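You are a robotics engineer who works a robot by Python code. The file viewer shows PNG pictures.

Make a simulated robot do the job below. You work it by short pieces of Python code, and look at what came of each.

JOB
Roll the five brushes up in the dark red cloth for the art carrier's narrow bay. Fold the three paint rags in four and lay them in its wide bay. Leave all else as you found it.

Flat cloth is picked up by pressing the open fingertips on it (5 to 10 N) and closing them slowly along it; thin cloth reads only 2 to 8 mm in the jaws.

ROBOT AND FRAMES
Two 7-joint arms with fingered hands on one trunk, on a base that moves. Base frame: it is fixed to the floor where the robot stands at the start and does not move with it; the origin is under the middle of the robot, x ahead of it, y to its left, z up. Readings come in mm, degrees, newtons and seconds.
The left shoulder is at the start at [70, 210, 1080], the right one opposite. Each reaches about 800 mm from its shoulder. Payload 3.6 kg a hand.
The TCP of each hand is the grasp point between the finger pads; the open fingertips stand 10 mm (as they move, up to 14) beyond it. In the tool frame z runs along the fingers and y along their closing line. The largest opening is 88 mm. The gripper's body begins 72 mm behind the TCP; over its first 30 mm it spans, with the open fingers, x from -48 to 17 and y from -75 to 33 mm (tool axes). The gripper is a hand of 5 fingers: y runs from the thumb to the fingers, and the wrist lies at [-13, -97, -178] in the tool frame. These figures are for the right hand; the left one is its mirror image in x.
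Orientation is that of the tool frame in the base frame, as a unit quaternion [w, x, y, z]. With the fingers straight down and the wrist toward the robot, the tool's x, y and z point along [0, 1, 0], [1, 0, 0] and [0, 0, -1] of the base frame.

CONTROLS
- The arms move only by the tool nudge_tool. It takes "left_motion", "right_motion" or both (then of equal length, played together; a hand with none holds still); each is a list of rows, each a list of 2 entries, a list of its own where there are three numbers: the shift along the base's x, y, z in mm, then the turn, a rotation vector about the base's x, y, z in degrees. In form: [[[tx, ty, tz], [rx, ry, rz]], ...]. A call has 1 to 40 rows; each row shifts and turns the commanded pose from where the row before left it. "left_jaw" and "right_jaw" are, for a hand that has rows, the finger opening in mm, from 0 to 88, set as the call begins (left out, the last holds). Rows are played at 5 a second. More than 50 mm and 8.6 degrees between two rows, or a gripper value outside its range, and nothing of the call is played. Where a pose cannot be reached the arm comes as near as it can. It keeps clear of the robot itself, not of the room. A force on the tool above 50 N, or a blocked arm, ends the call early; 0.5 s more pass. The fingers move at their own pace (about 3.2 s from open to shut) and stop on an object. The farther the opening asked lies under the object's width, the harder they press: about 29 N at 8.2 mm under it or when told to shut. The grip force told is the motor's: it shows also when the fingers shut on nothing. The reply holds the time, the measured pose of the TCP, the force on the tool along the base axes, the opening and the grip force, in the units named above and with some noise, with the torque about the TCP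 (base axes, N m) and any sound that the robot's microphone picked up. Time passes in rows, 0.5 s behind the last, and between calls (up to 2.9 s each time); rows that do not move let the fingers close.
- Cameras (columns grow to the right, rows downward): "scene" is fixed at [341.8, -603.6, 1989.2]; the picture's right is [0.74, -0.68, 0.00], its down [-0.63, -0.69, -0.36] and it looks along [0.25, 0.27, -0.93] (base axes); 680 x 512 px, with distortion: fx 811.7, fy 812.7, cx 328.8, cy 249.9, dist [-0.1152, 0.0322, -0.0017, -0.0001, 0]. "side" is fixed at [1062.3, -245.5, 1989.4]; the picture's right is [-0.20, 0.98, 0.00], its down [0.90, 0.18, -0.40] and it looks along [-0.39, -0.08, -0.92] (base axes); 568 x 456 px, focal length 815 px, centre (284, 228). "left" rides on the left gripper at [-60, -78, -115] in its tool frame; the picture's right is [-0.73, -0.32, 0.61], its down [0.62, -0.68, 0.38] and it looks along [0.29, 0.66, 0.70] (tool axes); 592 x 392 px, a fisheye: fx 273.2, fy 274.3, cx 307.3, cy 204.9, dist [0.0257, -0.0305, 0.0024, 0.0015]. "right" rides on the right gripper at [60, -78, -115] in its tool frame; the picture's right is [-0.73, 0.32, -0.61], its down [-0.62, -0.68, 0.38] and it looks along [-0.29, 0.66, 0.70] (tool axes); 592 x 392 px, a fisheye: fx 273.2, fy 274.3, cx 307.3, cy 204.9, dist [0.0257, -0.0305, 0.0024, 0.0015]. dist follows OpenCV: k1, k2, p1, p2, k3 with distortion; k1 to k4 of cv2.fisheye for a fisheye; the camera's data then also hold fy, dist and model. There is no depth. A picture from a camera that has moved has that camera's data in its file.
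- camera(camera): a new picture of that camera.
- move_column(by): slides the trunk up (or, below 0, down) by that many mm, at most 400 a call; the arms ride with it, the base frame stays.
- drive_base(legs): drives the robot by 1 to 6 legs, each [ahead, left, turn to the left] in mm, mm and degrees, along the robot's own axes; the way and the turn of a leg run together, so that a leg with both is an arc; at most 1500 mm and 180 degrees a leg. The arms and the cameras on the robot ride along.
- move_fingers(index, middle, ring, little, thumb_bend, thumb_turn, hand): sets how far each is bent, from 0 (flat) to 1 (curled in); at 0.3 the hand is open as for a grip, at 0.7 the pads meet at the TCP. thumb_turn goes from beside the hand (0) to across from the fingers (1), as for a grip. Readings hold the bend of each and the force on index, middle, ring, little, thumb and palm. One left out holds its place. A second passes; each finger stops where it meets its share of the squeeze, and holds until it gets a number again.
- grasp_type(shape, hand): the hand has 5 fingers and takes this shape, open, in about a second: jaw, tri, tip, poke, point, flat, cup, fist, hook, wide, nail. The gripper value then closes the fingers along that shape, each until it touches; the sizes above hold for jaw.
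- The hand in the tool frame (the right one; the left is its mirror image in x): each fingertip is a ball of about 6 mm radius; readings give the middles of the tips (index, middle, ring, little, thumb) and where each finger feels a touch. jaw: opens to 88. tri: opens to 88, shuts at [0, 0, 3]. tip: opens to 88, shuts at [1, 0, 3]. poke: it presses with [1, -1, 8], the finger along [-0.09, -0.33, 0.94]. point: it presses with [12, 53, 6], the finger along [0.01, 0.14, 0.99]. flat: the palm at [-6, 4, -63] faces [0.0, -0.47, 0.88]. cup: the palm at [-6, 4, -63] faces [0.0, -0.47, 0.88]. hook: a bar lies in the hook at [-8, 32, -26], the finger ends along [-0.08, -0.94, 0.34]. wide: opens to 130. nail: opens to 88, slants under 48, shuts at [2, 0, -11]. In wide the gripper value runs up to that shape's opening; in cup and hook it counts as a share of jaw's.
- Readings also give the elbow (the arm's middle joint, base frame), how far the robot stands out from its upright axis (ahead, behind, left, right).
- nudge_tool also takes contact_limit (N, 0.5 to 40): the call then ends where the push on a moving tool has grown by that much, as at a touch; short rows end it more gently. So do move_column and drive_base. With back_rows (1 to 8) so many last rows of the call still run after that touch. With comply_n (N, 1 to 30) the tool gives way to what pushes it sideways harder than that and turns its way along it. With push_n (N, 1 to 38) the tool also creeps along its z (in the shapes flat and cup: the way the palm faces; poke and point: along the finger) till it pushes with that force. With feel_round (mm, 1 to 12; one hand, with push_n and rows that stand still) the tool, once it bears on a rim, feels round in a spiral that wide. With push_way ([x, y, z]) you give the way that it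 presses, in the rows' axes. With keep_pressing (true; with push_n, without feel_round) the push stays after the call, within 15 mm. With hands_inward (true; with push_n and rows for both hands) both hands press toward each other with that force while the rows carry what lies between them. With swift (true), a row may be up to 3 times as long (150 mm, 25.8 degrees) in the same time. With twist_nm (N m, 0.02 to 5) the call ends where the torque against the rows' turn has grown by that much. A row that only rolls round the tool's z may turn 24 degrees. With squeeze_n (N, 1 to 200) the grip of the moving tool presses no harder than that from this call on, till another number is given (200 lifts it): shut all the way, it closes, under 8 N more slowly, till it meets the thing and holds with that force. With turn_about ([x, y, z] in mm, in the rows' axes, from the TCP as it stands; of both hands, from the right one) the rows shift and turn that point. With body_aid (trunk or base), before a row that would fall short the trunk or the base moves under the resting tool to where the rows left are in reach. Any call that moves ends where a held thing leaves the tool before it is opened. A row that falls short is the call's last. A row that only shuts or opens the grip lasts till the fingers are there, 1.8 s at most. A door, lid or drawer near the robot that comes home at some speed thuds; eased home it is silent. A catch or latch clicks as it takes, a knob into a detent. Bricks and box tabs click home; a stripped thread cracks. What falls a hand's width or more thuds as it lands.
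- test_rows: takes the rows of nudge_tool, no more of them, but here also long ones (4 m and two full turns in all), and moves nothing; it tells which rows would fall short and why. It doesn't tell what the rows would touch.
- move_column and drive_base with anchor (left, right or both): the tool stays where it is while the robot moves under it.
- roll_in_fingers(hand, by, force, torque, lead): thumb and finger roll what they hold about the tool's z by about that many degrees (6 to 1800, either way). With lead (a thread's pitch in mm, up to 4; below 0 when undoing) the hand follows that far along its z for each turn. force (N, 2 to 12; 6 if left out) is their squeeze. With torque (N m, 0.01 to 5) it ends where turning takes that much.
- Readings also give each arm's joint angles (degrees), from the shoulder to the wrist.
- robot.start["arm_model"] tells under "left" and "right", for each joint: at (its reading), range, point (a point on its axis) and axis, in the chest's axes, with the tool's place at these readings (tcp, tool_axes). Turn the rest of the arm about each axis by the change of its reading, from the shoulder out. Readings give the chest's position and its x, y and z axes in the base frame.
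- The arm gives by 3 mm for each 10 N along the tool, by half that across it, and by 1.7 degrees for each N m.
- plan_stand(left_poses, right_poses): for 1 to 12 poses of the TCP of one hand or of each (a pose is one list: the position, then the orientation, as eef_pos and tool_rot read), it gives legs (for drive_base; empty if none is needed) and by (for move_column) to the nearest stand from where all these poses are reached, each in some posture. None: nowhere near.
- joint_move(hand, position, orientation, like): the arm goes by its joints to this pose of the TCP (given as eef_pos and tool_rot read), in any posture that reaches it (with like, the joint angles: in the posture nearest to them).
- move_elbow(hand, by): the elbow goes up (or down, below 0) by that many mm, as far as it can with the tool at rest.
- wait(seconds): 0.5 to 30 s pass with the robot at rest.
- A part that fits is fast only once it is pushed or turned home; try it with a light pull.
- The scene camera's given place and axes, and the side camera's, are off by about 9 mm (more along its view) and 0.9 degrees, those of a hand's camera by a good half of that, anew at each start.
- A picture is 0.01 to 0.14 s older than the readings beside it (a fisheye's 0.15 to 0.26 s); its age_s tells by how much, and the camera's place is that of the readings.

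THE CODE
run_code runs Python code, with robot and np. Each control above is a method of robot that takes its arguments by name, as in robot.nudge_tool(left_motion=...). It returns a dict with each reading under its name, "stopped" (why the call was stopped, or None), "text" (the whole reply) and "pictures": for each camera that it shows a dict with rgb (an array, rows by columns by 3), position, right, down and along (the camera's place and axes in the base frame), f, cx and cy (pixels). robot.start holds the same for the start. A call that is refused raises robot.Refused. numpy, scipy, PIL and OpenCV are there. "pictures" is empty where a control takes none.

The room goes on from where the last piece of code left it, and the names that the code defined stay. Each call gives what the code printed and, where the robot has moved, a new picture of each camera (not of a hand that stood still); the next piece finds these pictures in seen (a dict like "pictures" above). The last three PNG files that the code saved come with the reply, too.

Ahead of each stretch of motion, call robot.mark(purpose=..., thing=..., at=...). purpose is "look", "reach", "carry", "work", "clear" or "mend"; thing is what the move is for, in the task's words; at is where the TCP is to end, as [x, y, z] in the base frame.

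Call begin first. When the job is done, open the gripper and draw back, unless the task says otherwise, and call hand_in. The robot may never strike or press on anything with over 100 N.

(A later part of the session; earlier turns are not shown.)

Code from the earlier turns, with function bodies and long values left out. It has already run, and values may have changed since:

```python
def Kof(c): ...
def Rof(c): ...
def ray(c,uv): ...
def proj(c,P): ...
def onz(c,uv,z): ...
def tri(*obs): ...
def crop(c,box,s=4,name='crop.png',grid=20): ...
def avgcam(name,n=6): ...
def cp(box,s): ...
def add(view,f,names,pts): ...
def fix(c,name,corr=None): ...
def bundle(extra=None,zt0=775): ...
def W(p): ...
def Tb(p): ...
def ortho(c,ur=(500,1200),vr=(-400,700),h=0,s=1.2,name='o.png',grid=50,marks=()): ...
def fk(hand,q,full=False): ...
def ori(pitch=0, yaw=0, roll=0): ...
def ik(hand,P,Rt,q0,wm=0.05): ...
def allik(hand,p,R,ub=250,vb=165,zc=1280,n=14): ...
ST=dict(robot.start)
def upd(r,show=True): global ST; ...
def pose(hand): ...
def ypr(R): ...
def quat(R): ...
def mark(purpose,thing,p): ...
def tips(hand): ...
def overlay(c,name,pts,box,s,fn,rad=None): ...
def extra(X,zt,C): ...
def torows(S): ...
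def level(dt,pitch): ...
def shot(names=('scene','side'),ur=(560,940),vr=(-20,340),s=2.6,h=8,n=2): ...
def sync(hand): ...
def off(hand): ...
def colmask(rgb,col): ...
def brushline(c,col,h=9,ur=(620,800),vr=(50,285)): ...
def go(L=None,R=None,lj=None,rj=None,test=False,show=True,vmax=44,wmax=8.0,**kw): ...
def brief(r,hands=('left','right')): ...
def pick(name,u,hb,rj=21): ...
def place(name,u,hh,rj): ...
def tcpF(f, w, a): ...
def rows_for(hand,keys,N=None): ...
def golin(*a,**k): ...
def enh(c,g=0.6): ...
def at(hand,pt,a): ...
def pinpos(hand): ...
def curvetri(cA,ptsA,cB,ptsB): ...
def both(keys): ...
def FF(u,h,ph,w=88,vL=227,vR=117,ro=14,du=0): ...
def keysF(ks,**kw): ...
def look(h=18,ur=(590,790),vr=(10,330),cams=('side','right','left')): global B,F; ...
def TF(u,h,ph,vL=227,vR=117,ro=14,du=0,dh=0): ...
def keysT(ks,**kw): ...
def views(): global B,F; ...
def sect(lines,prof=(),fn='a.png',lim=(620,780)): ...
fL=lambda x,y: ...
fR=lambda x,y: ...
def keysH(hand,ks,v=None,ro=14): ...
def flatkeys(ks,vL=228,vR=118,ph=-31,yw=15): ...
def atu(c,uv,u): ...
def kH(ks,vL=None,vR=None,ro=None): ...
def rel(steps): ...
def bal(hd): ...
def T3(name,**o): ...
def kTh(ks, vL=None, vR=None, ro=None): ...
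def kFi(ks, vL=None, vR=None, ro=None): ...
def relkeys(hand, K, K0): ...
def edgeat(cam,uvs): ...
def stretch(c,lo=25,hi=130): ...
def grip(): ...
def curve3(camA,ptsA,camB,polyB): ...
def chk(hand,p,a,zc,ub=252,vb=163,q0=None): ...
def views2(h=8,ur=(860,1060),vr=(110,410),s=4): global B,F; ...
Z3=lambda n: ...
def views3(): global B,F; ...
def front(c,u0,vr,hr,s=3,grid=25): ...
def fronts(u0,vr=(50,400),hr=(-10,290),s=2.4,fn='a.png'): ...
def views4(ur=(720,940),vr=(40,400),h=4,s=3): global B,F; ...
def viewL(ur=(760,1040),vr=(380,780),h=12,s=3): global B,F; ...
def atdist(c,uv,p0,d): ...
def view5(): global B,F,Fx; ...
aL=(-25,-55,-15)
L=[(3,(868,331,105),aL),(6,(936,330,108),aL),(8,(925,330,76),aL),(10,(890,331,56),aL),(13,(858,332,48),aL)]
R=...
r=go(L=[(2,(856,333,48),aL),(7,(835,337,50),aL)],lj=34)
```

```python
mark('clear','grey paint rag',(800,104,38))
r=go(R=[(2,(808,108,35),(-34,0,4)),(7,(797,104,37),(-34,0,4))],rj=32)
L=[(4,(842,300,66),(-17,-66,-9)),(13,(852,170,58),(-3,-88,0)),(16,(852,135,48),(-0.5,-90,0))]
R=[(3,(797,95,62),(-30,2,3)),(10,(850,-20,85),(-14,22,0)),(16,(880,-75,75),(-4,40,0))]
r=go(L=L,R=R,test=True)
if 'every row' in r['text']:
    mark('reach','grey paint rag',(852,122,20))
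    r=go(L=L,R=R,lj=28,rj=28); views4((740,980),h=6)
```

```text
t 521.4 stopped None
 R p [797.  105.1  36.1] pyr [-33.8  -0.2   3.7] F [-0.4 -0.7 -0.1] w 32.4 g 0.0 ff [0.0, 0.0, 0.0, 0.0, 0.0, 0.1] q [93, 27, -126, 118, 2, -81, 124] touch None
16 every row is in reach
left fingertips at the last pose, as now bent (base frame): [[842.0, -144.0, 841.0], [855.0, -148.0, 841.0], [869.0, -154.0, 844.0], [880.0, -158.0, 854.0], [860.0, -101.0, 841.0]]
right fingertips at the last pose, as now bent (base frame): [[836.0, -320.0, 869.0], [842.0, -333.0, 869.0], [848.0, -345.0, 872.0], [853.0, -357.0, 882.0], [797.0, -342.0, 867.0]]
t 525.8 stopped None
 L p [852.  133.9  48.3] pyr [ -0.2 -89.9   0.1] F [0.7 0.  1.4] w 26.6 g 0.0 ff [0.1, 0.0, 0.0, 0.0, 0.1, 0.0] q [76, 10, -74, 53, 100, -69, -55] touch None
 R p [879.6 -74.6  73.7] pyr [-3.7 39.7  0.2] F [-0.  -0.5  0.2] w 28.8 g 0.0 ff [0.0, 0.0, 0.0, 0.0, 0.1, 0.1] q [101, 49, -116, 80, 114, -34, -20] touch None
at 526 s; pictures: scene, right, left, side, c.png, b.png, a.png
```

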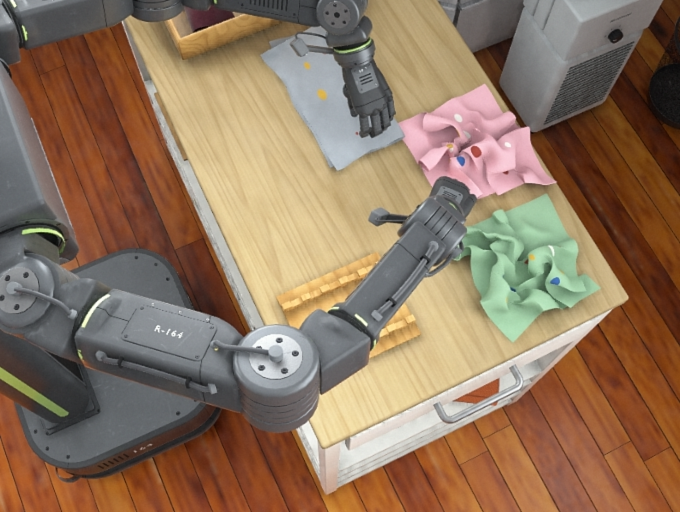

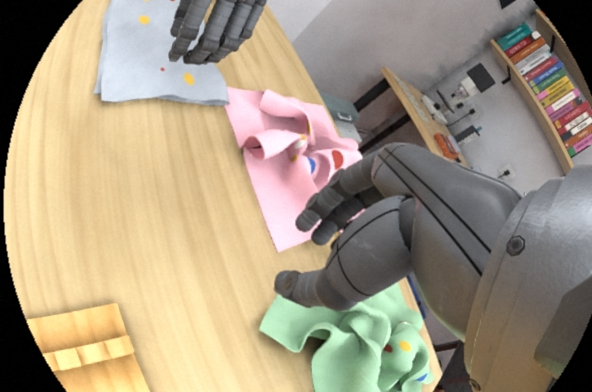

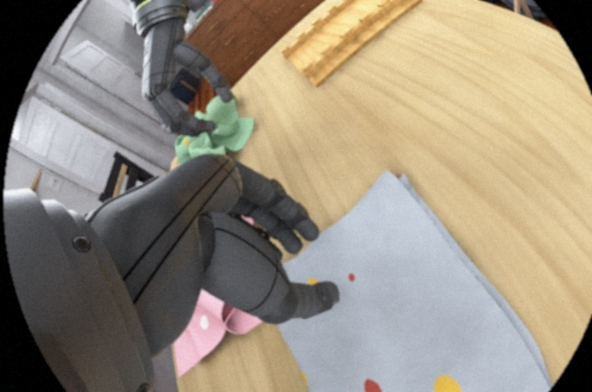

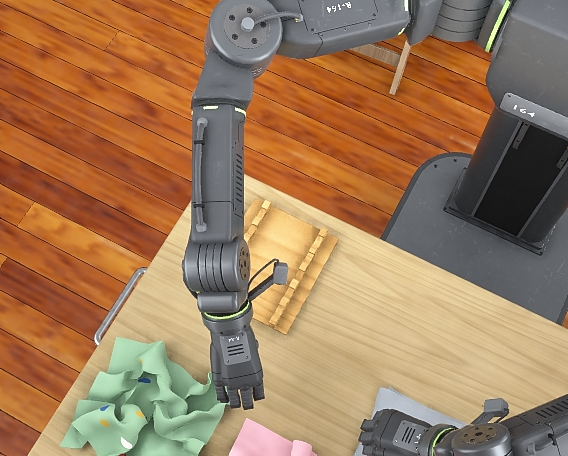

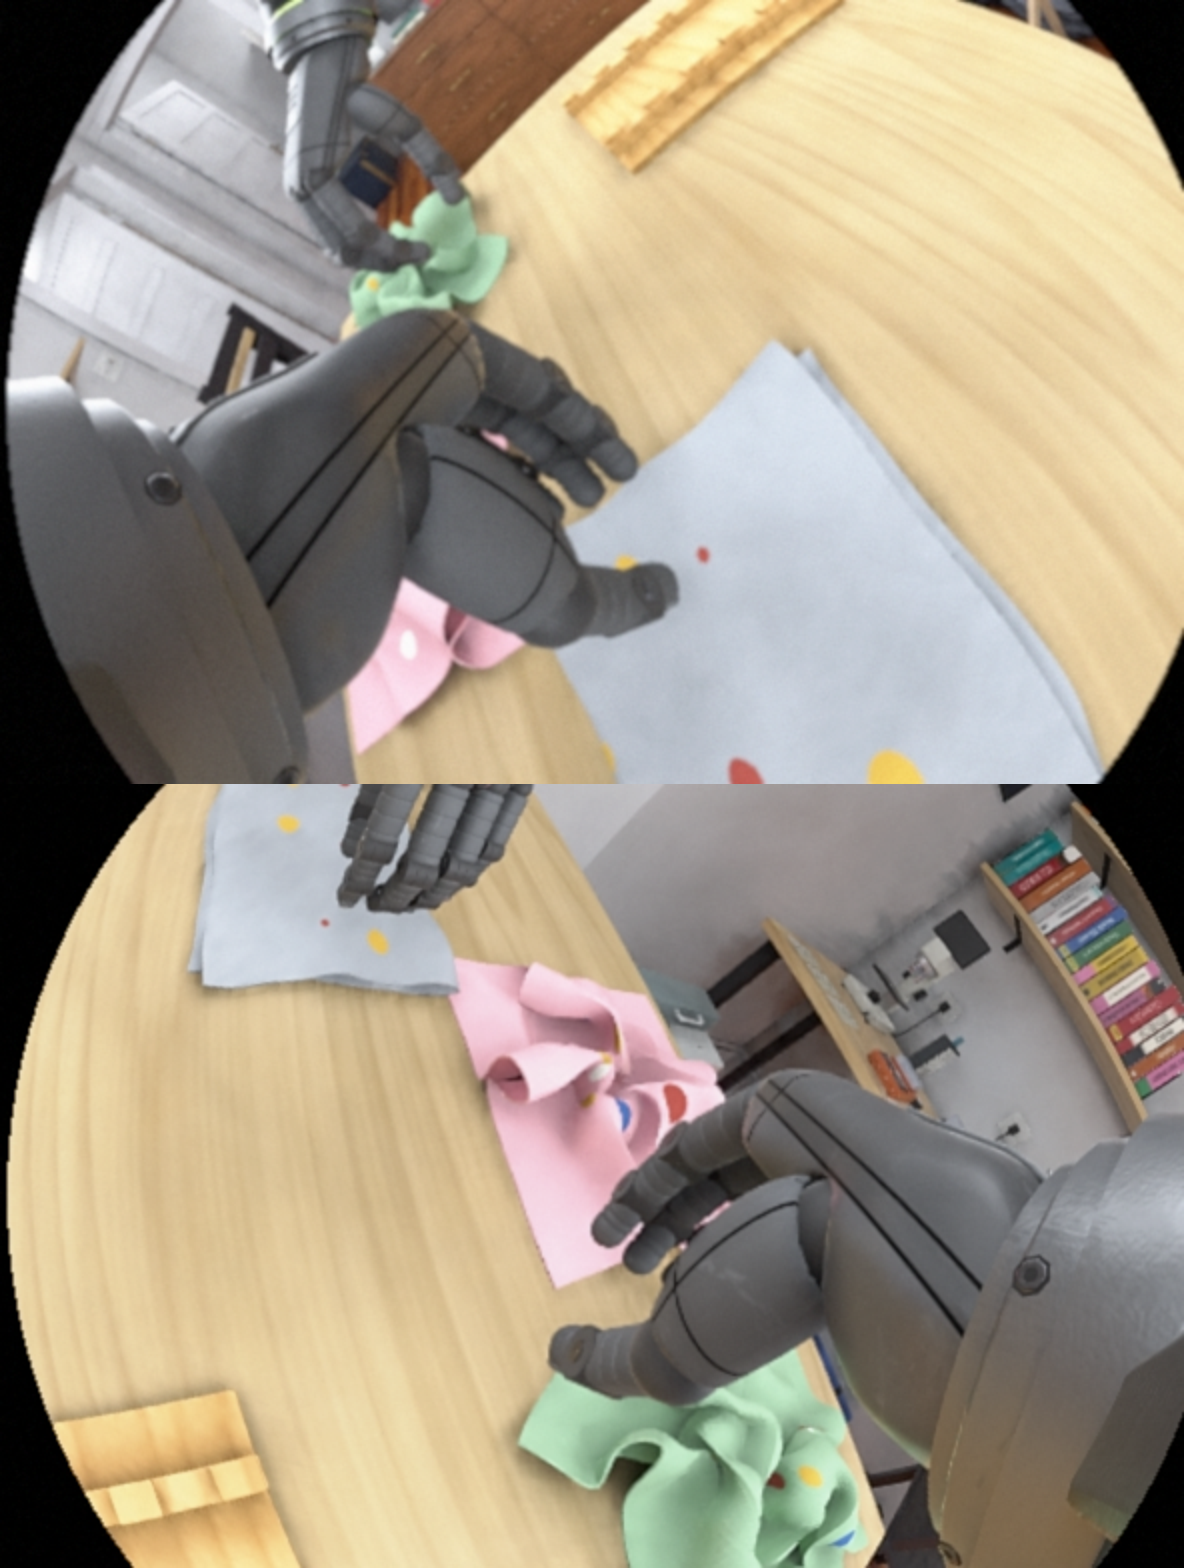

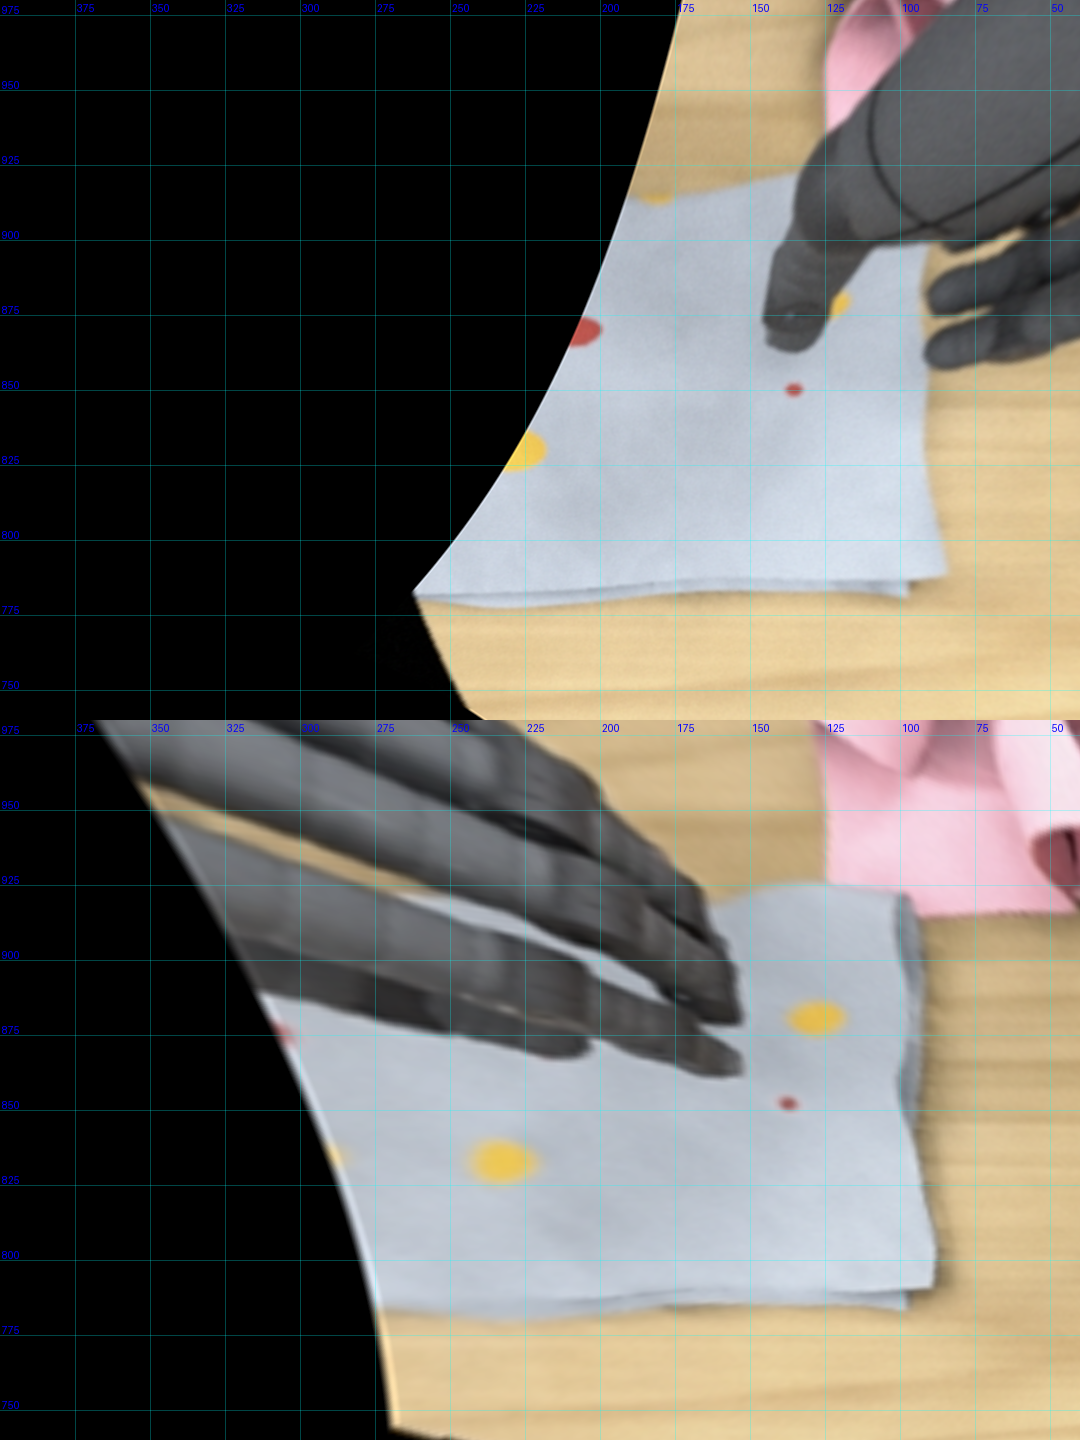

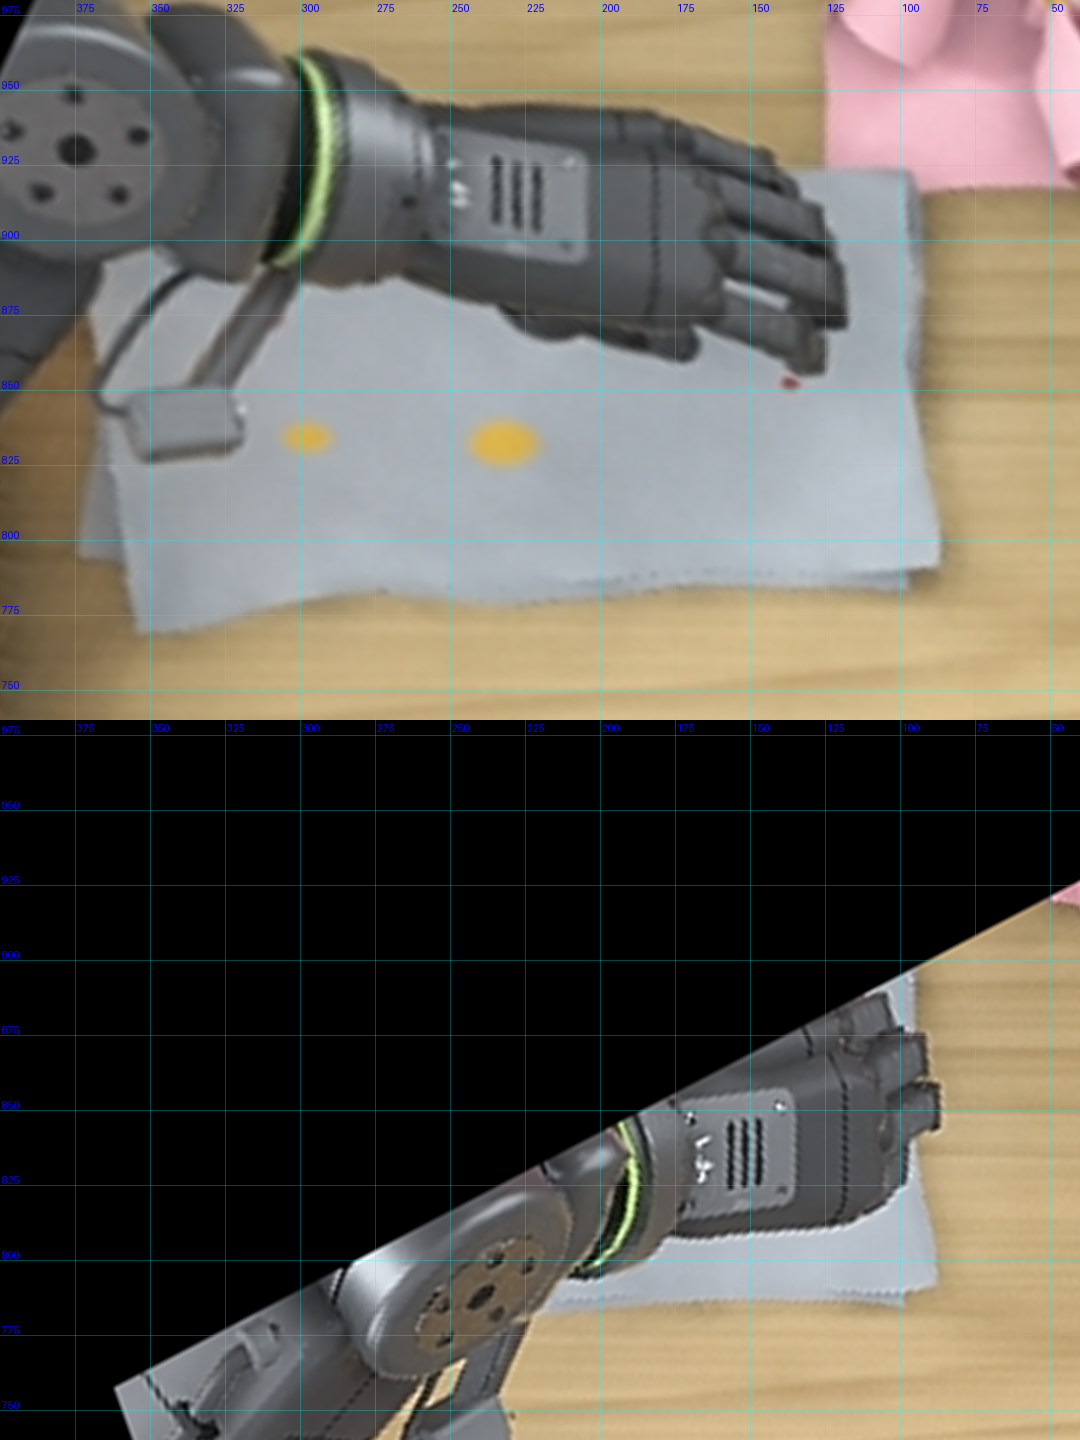

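```python
r=go(L=[(4,(850,124,21),(-0.5,-90,0))],lj=31); print(tips('left').round(1))
mark('work','grey paint rag',(850,124,16))
r=robot.nudge_tool(left_motion=rel([(0,0,-2),(0,0,-2)])+Z3(3),push_n=6.5); upd(r,False); print(tips('left').round(1),ST['left_contact_force'])
r=robot.nudge_tool(left_motion=Z3(4),left_jaw=17,push_n=6.5); upd(r); sync('left'); grip()
views4((760,940),(40,240),h=8,s=4)
```

```text
t 527.7 stopped None
 L p [849.2 125.2  21.6] pyr [ -0.2 -89.9   0.1] F [ 0.4 -0.4  1. ] w 30.0 g 0.1 ff [0.0, 0.1, 0.0, 0.0, 0.0, 0.0] q [74, 8, -74, 51, 99, -66, -56] touch None
[[844.  104.5  17.2]
 [857.7 103.2  17.4]
 [873.  101.9  22.9]
 [884.4 100.5  31.9]
 [848.9 147.2  17.9]]
[[843.8 103.8  12.3]
 [857.7 103.4  13.9]
 [872.8 101.4  18. ]
 [884.2 100.   26.9]
 [848.6 146.6  12.8]] [0.3, -1.0, 5.1]
t 530.8 stopped None
 L p [849.  123.7  15.9] pyr [ -0.4 -89.8   0.2] F [ 0.4 -1.7  7.8] w 8.6 g 1.2 ff [0.1, 0.0, 0.0, 0.0, 0.1, 0.0] q [73, 8, -74, 50, 99, -66, -57] touch None
 R p [879.2 -75.1  74. ] pyr [-3.9 39.7  0.1] F [-0.2 -0.8 -0.7] w 28.8 g 0.0 ff [0.1, 0.0, 0.0, 0.0, 0.0, 0.0] q [101, 49, -116, 80, 114, -35, -20] touch None
left 17.6 [[-5.3, 8.8, 3.3], [9.3, 9.3, 1.8], [23.3, 6.3, 0.6], [-1.1, -8.2, 1.5]]
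right 41.6 [[5.4, 20.4, 3.3], [-8.9, 19.8, 3.0], [-23.2, 21.0, 0.5], [-0.3, -20.8, 1.7]]
at 531 s; pictures: scene, left, side, c.png, b.png, a.png
```

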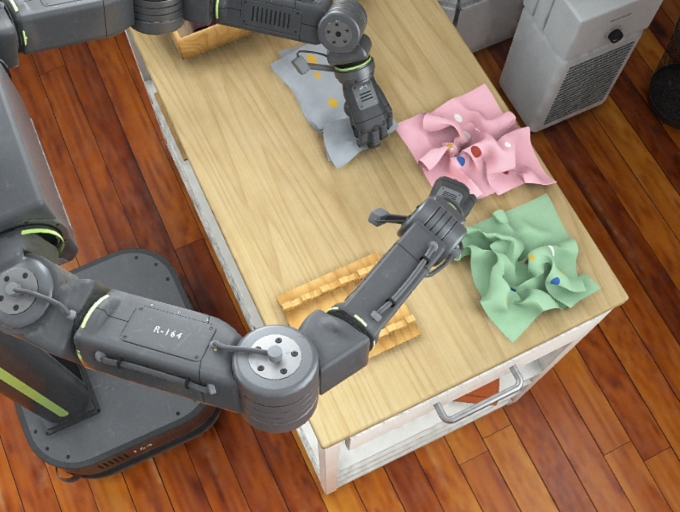

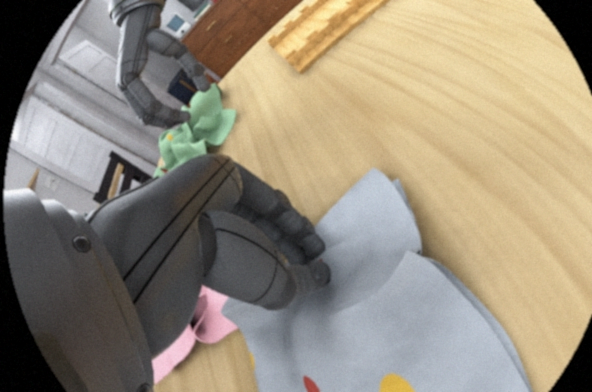

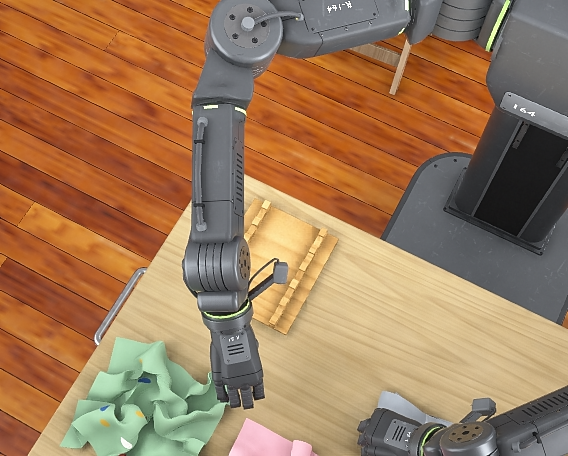

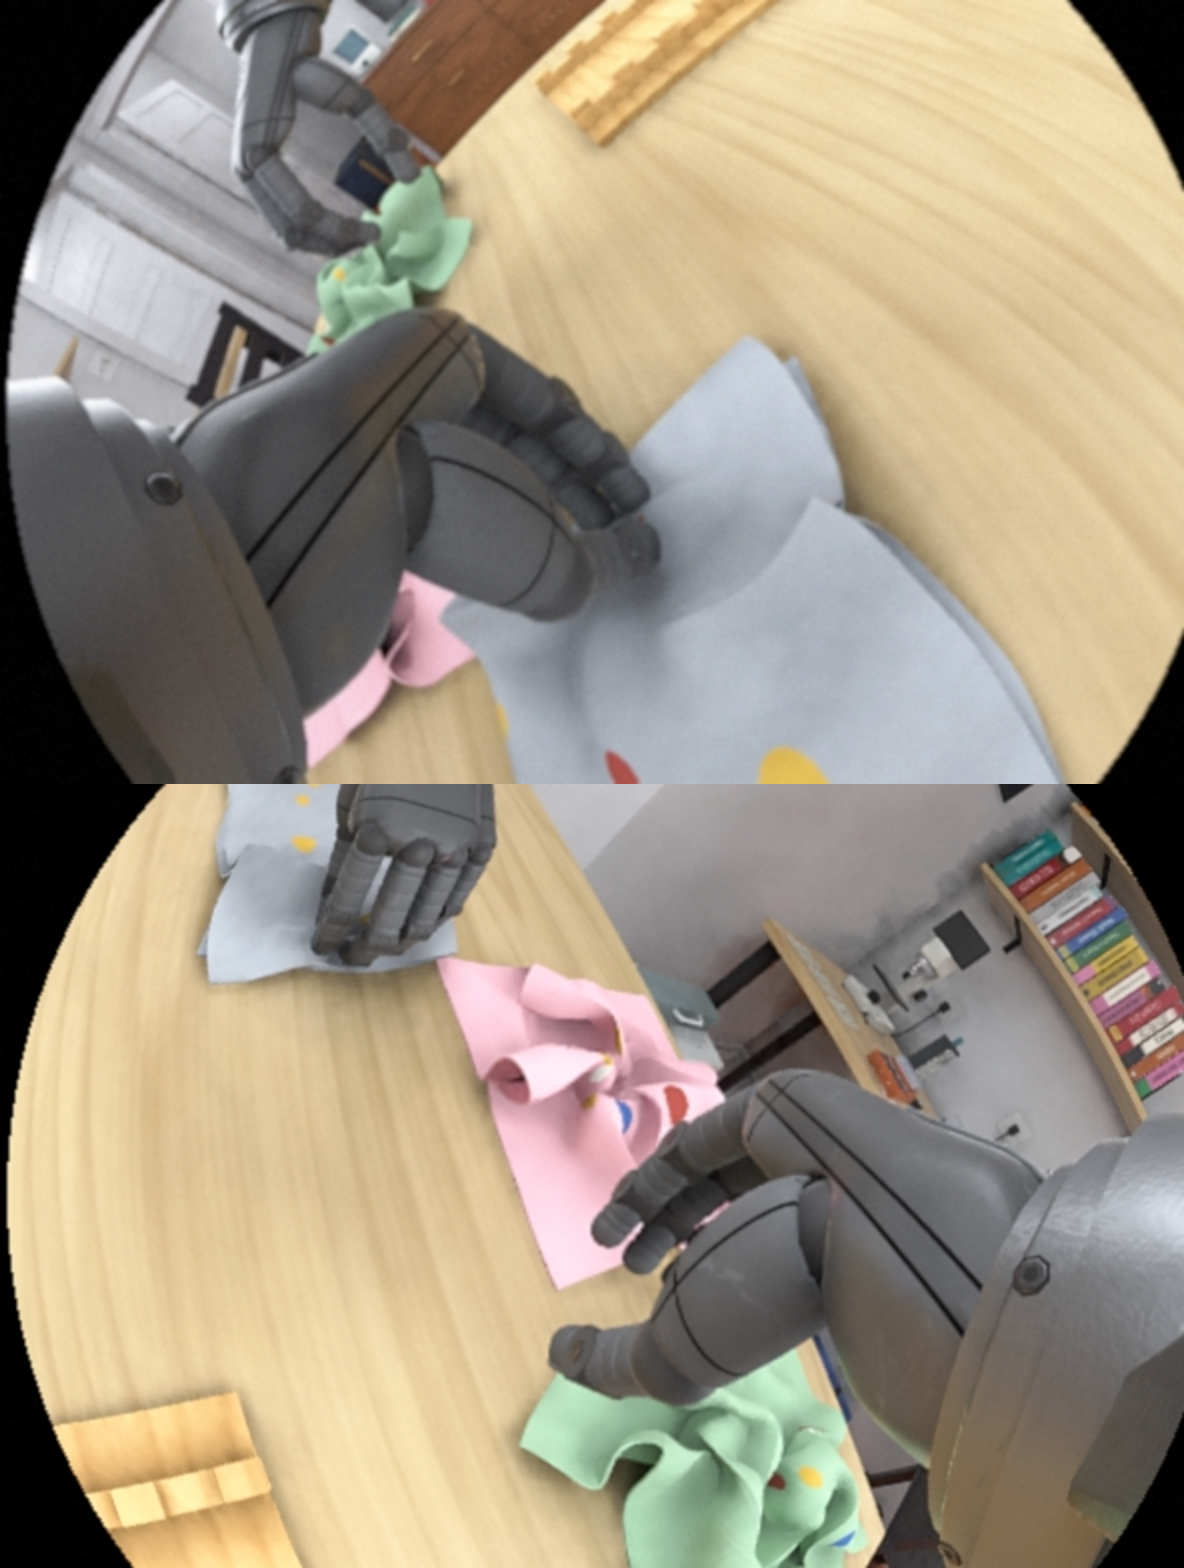

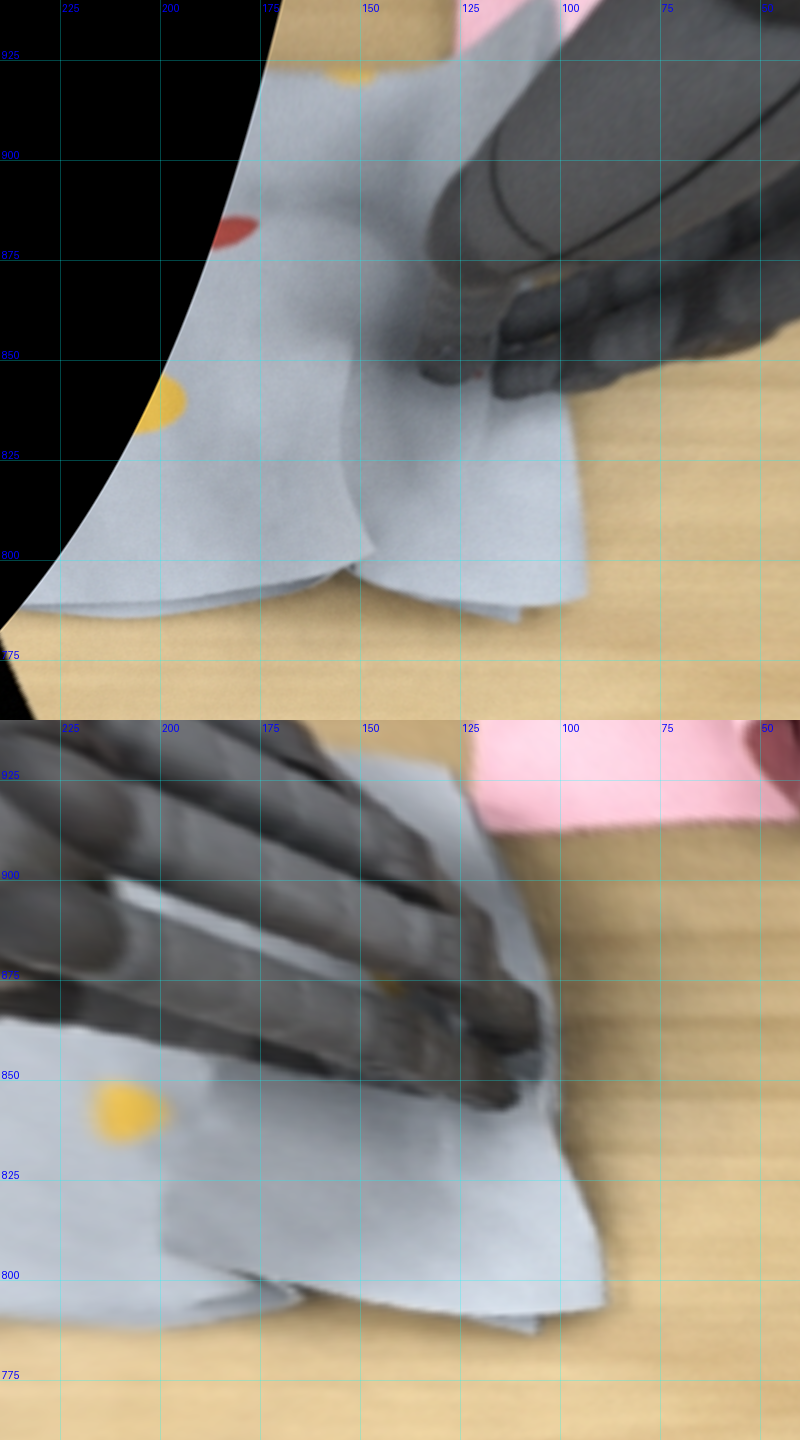

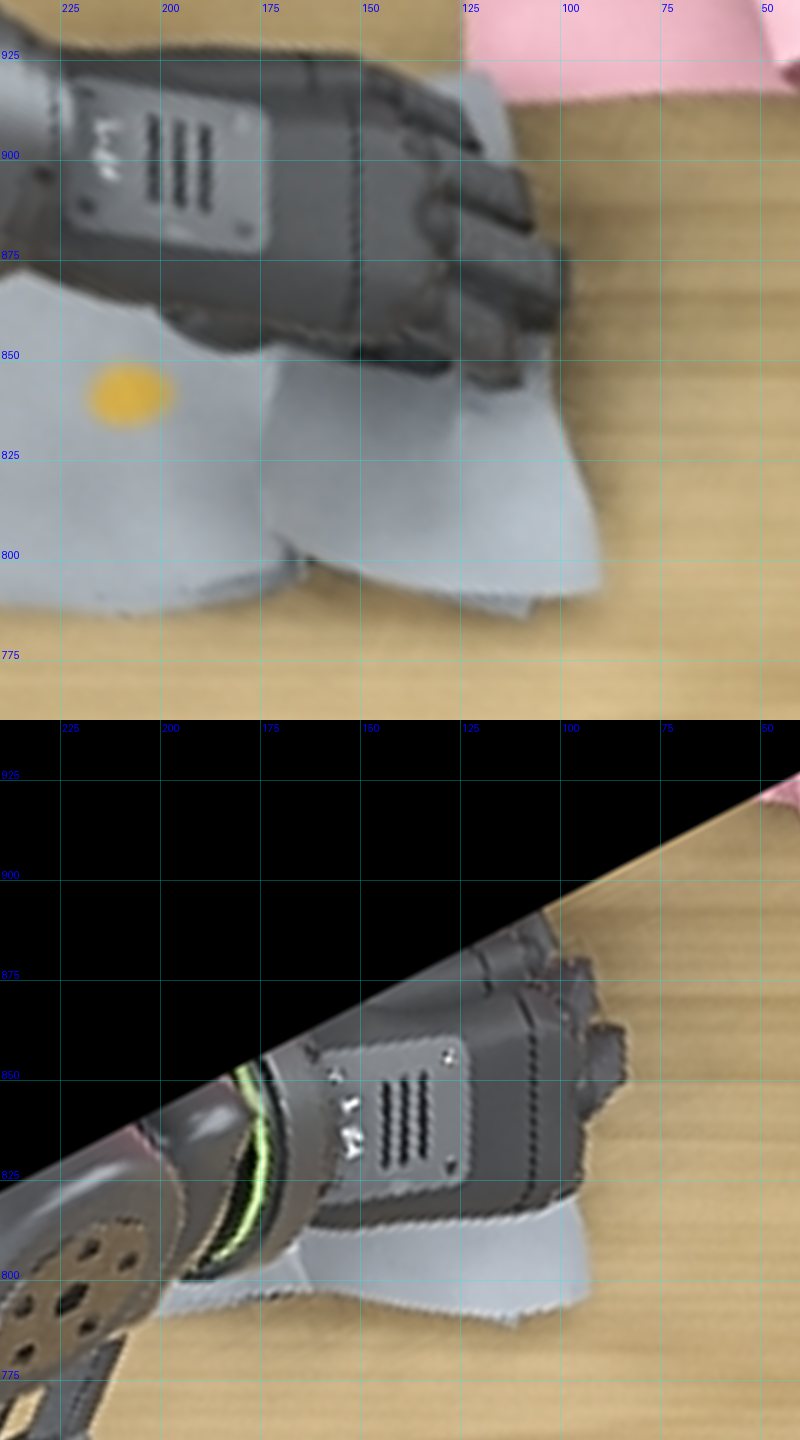

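```python
c=avgcam('left',8); crop(enh(c,.6),(260,200,400,330),9,'a.png',10)
c=avgcam('right',8); crop(enh(c,.6),(130,40,240,110),11,'b.png',10)
```

```text
at 531 s; pictures: a.png, b.png
```

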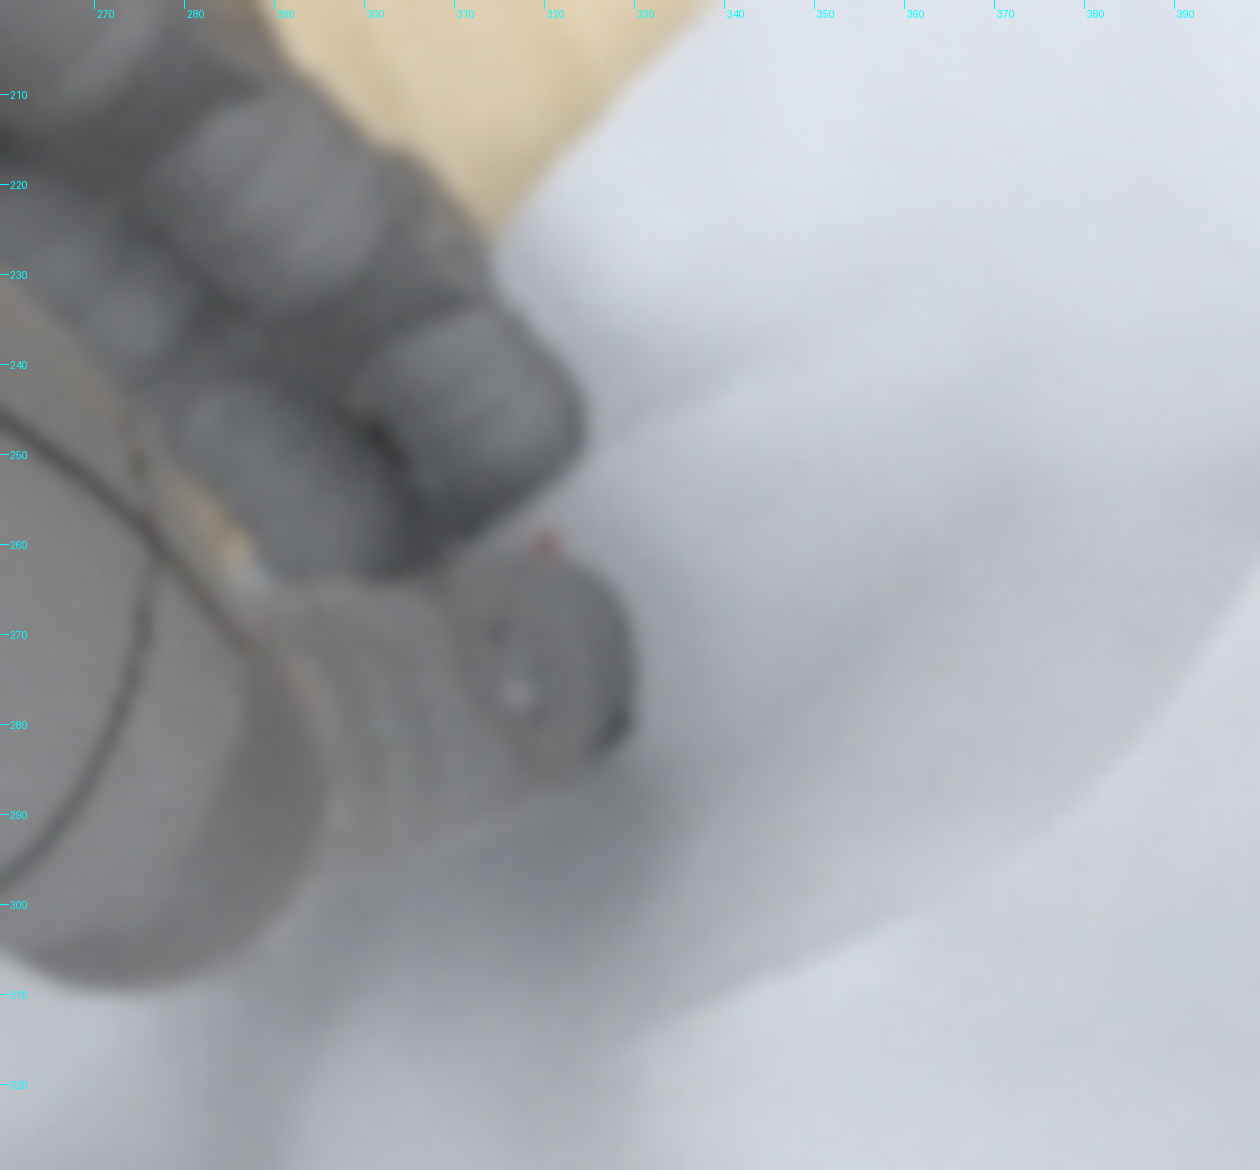

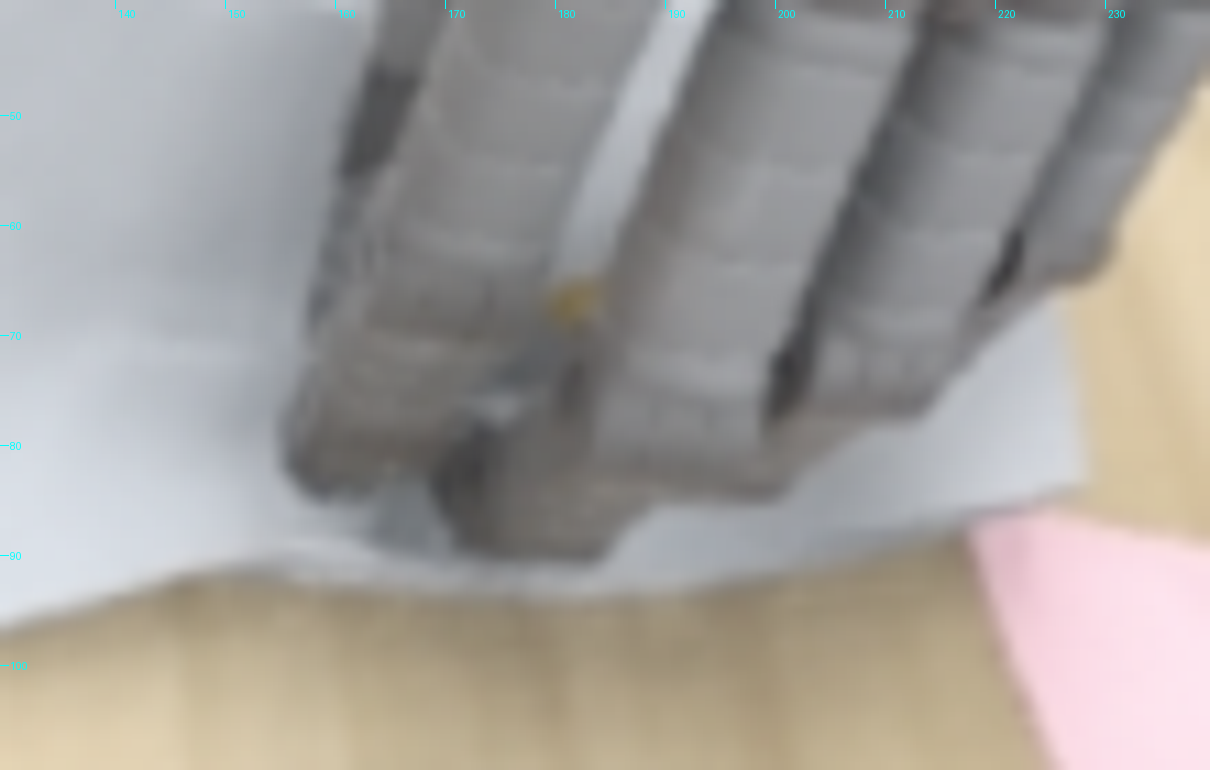

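```python
mark('mend','grey paint rag',(850,128,24))
r=go(L=[(2,(849,124,24),(-0.5,-90,0)),(7,(850,126,27),(-0.5,-90,0))],lj=55); print(tips('left').round(1))
views4((760,940),(40,240),h=8,s=4)
```

```text
t 532.8 stopped None
 L p [850.5 126.8  27. ] pyr [ -0.3 -89.9   0.1] F [0.1 0.1 0.4] w 53.3 g 0.1 ff [0.1, 0.1, 0.1, 0.1, 0.0, 0.0] q [74, 9, -74, 51, 99, -67, -56] touch None
[[845.4  93.3  24.7]
 [859.3  94.2  24.4]
 [873.8  92.1  28. ]
 [886.4  92.4  37.1]
 [850.3 160.8  25.3]]
at 533 s; pictures: scene, left, side, c.png, b.png, a.png
```

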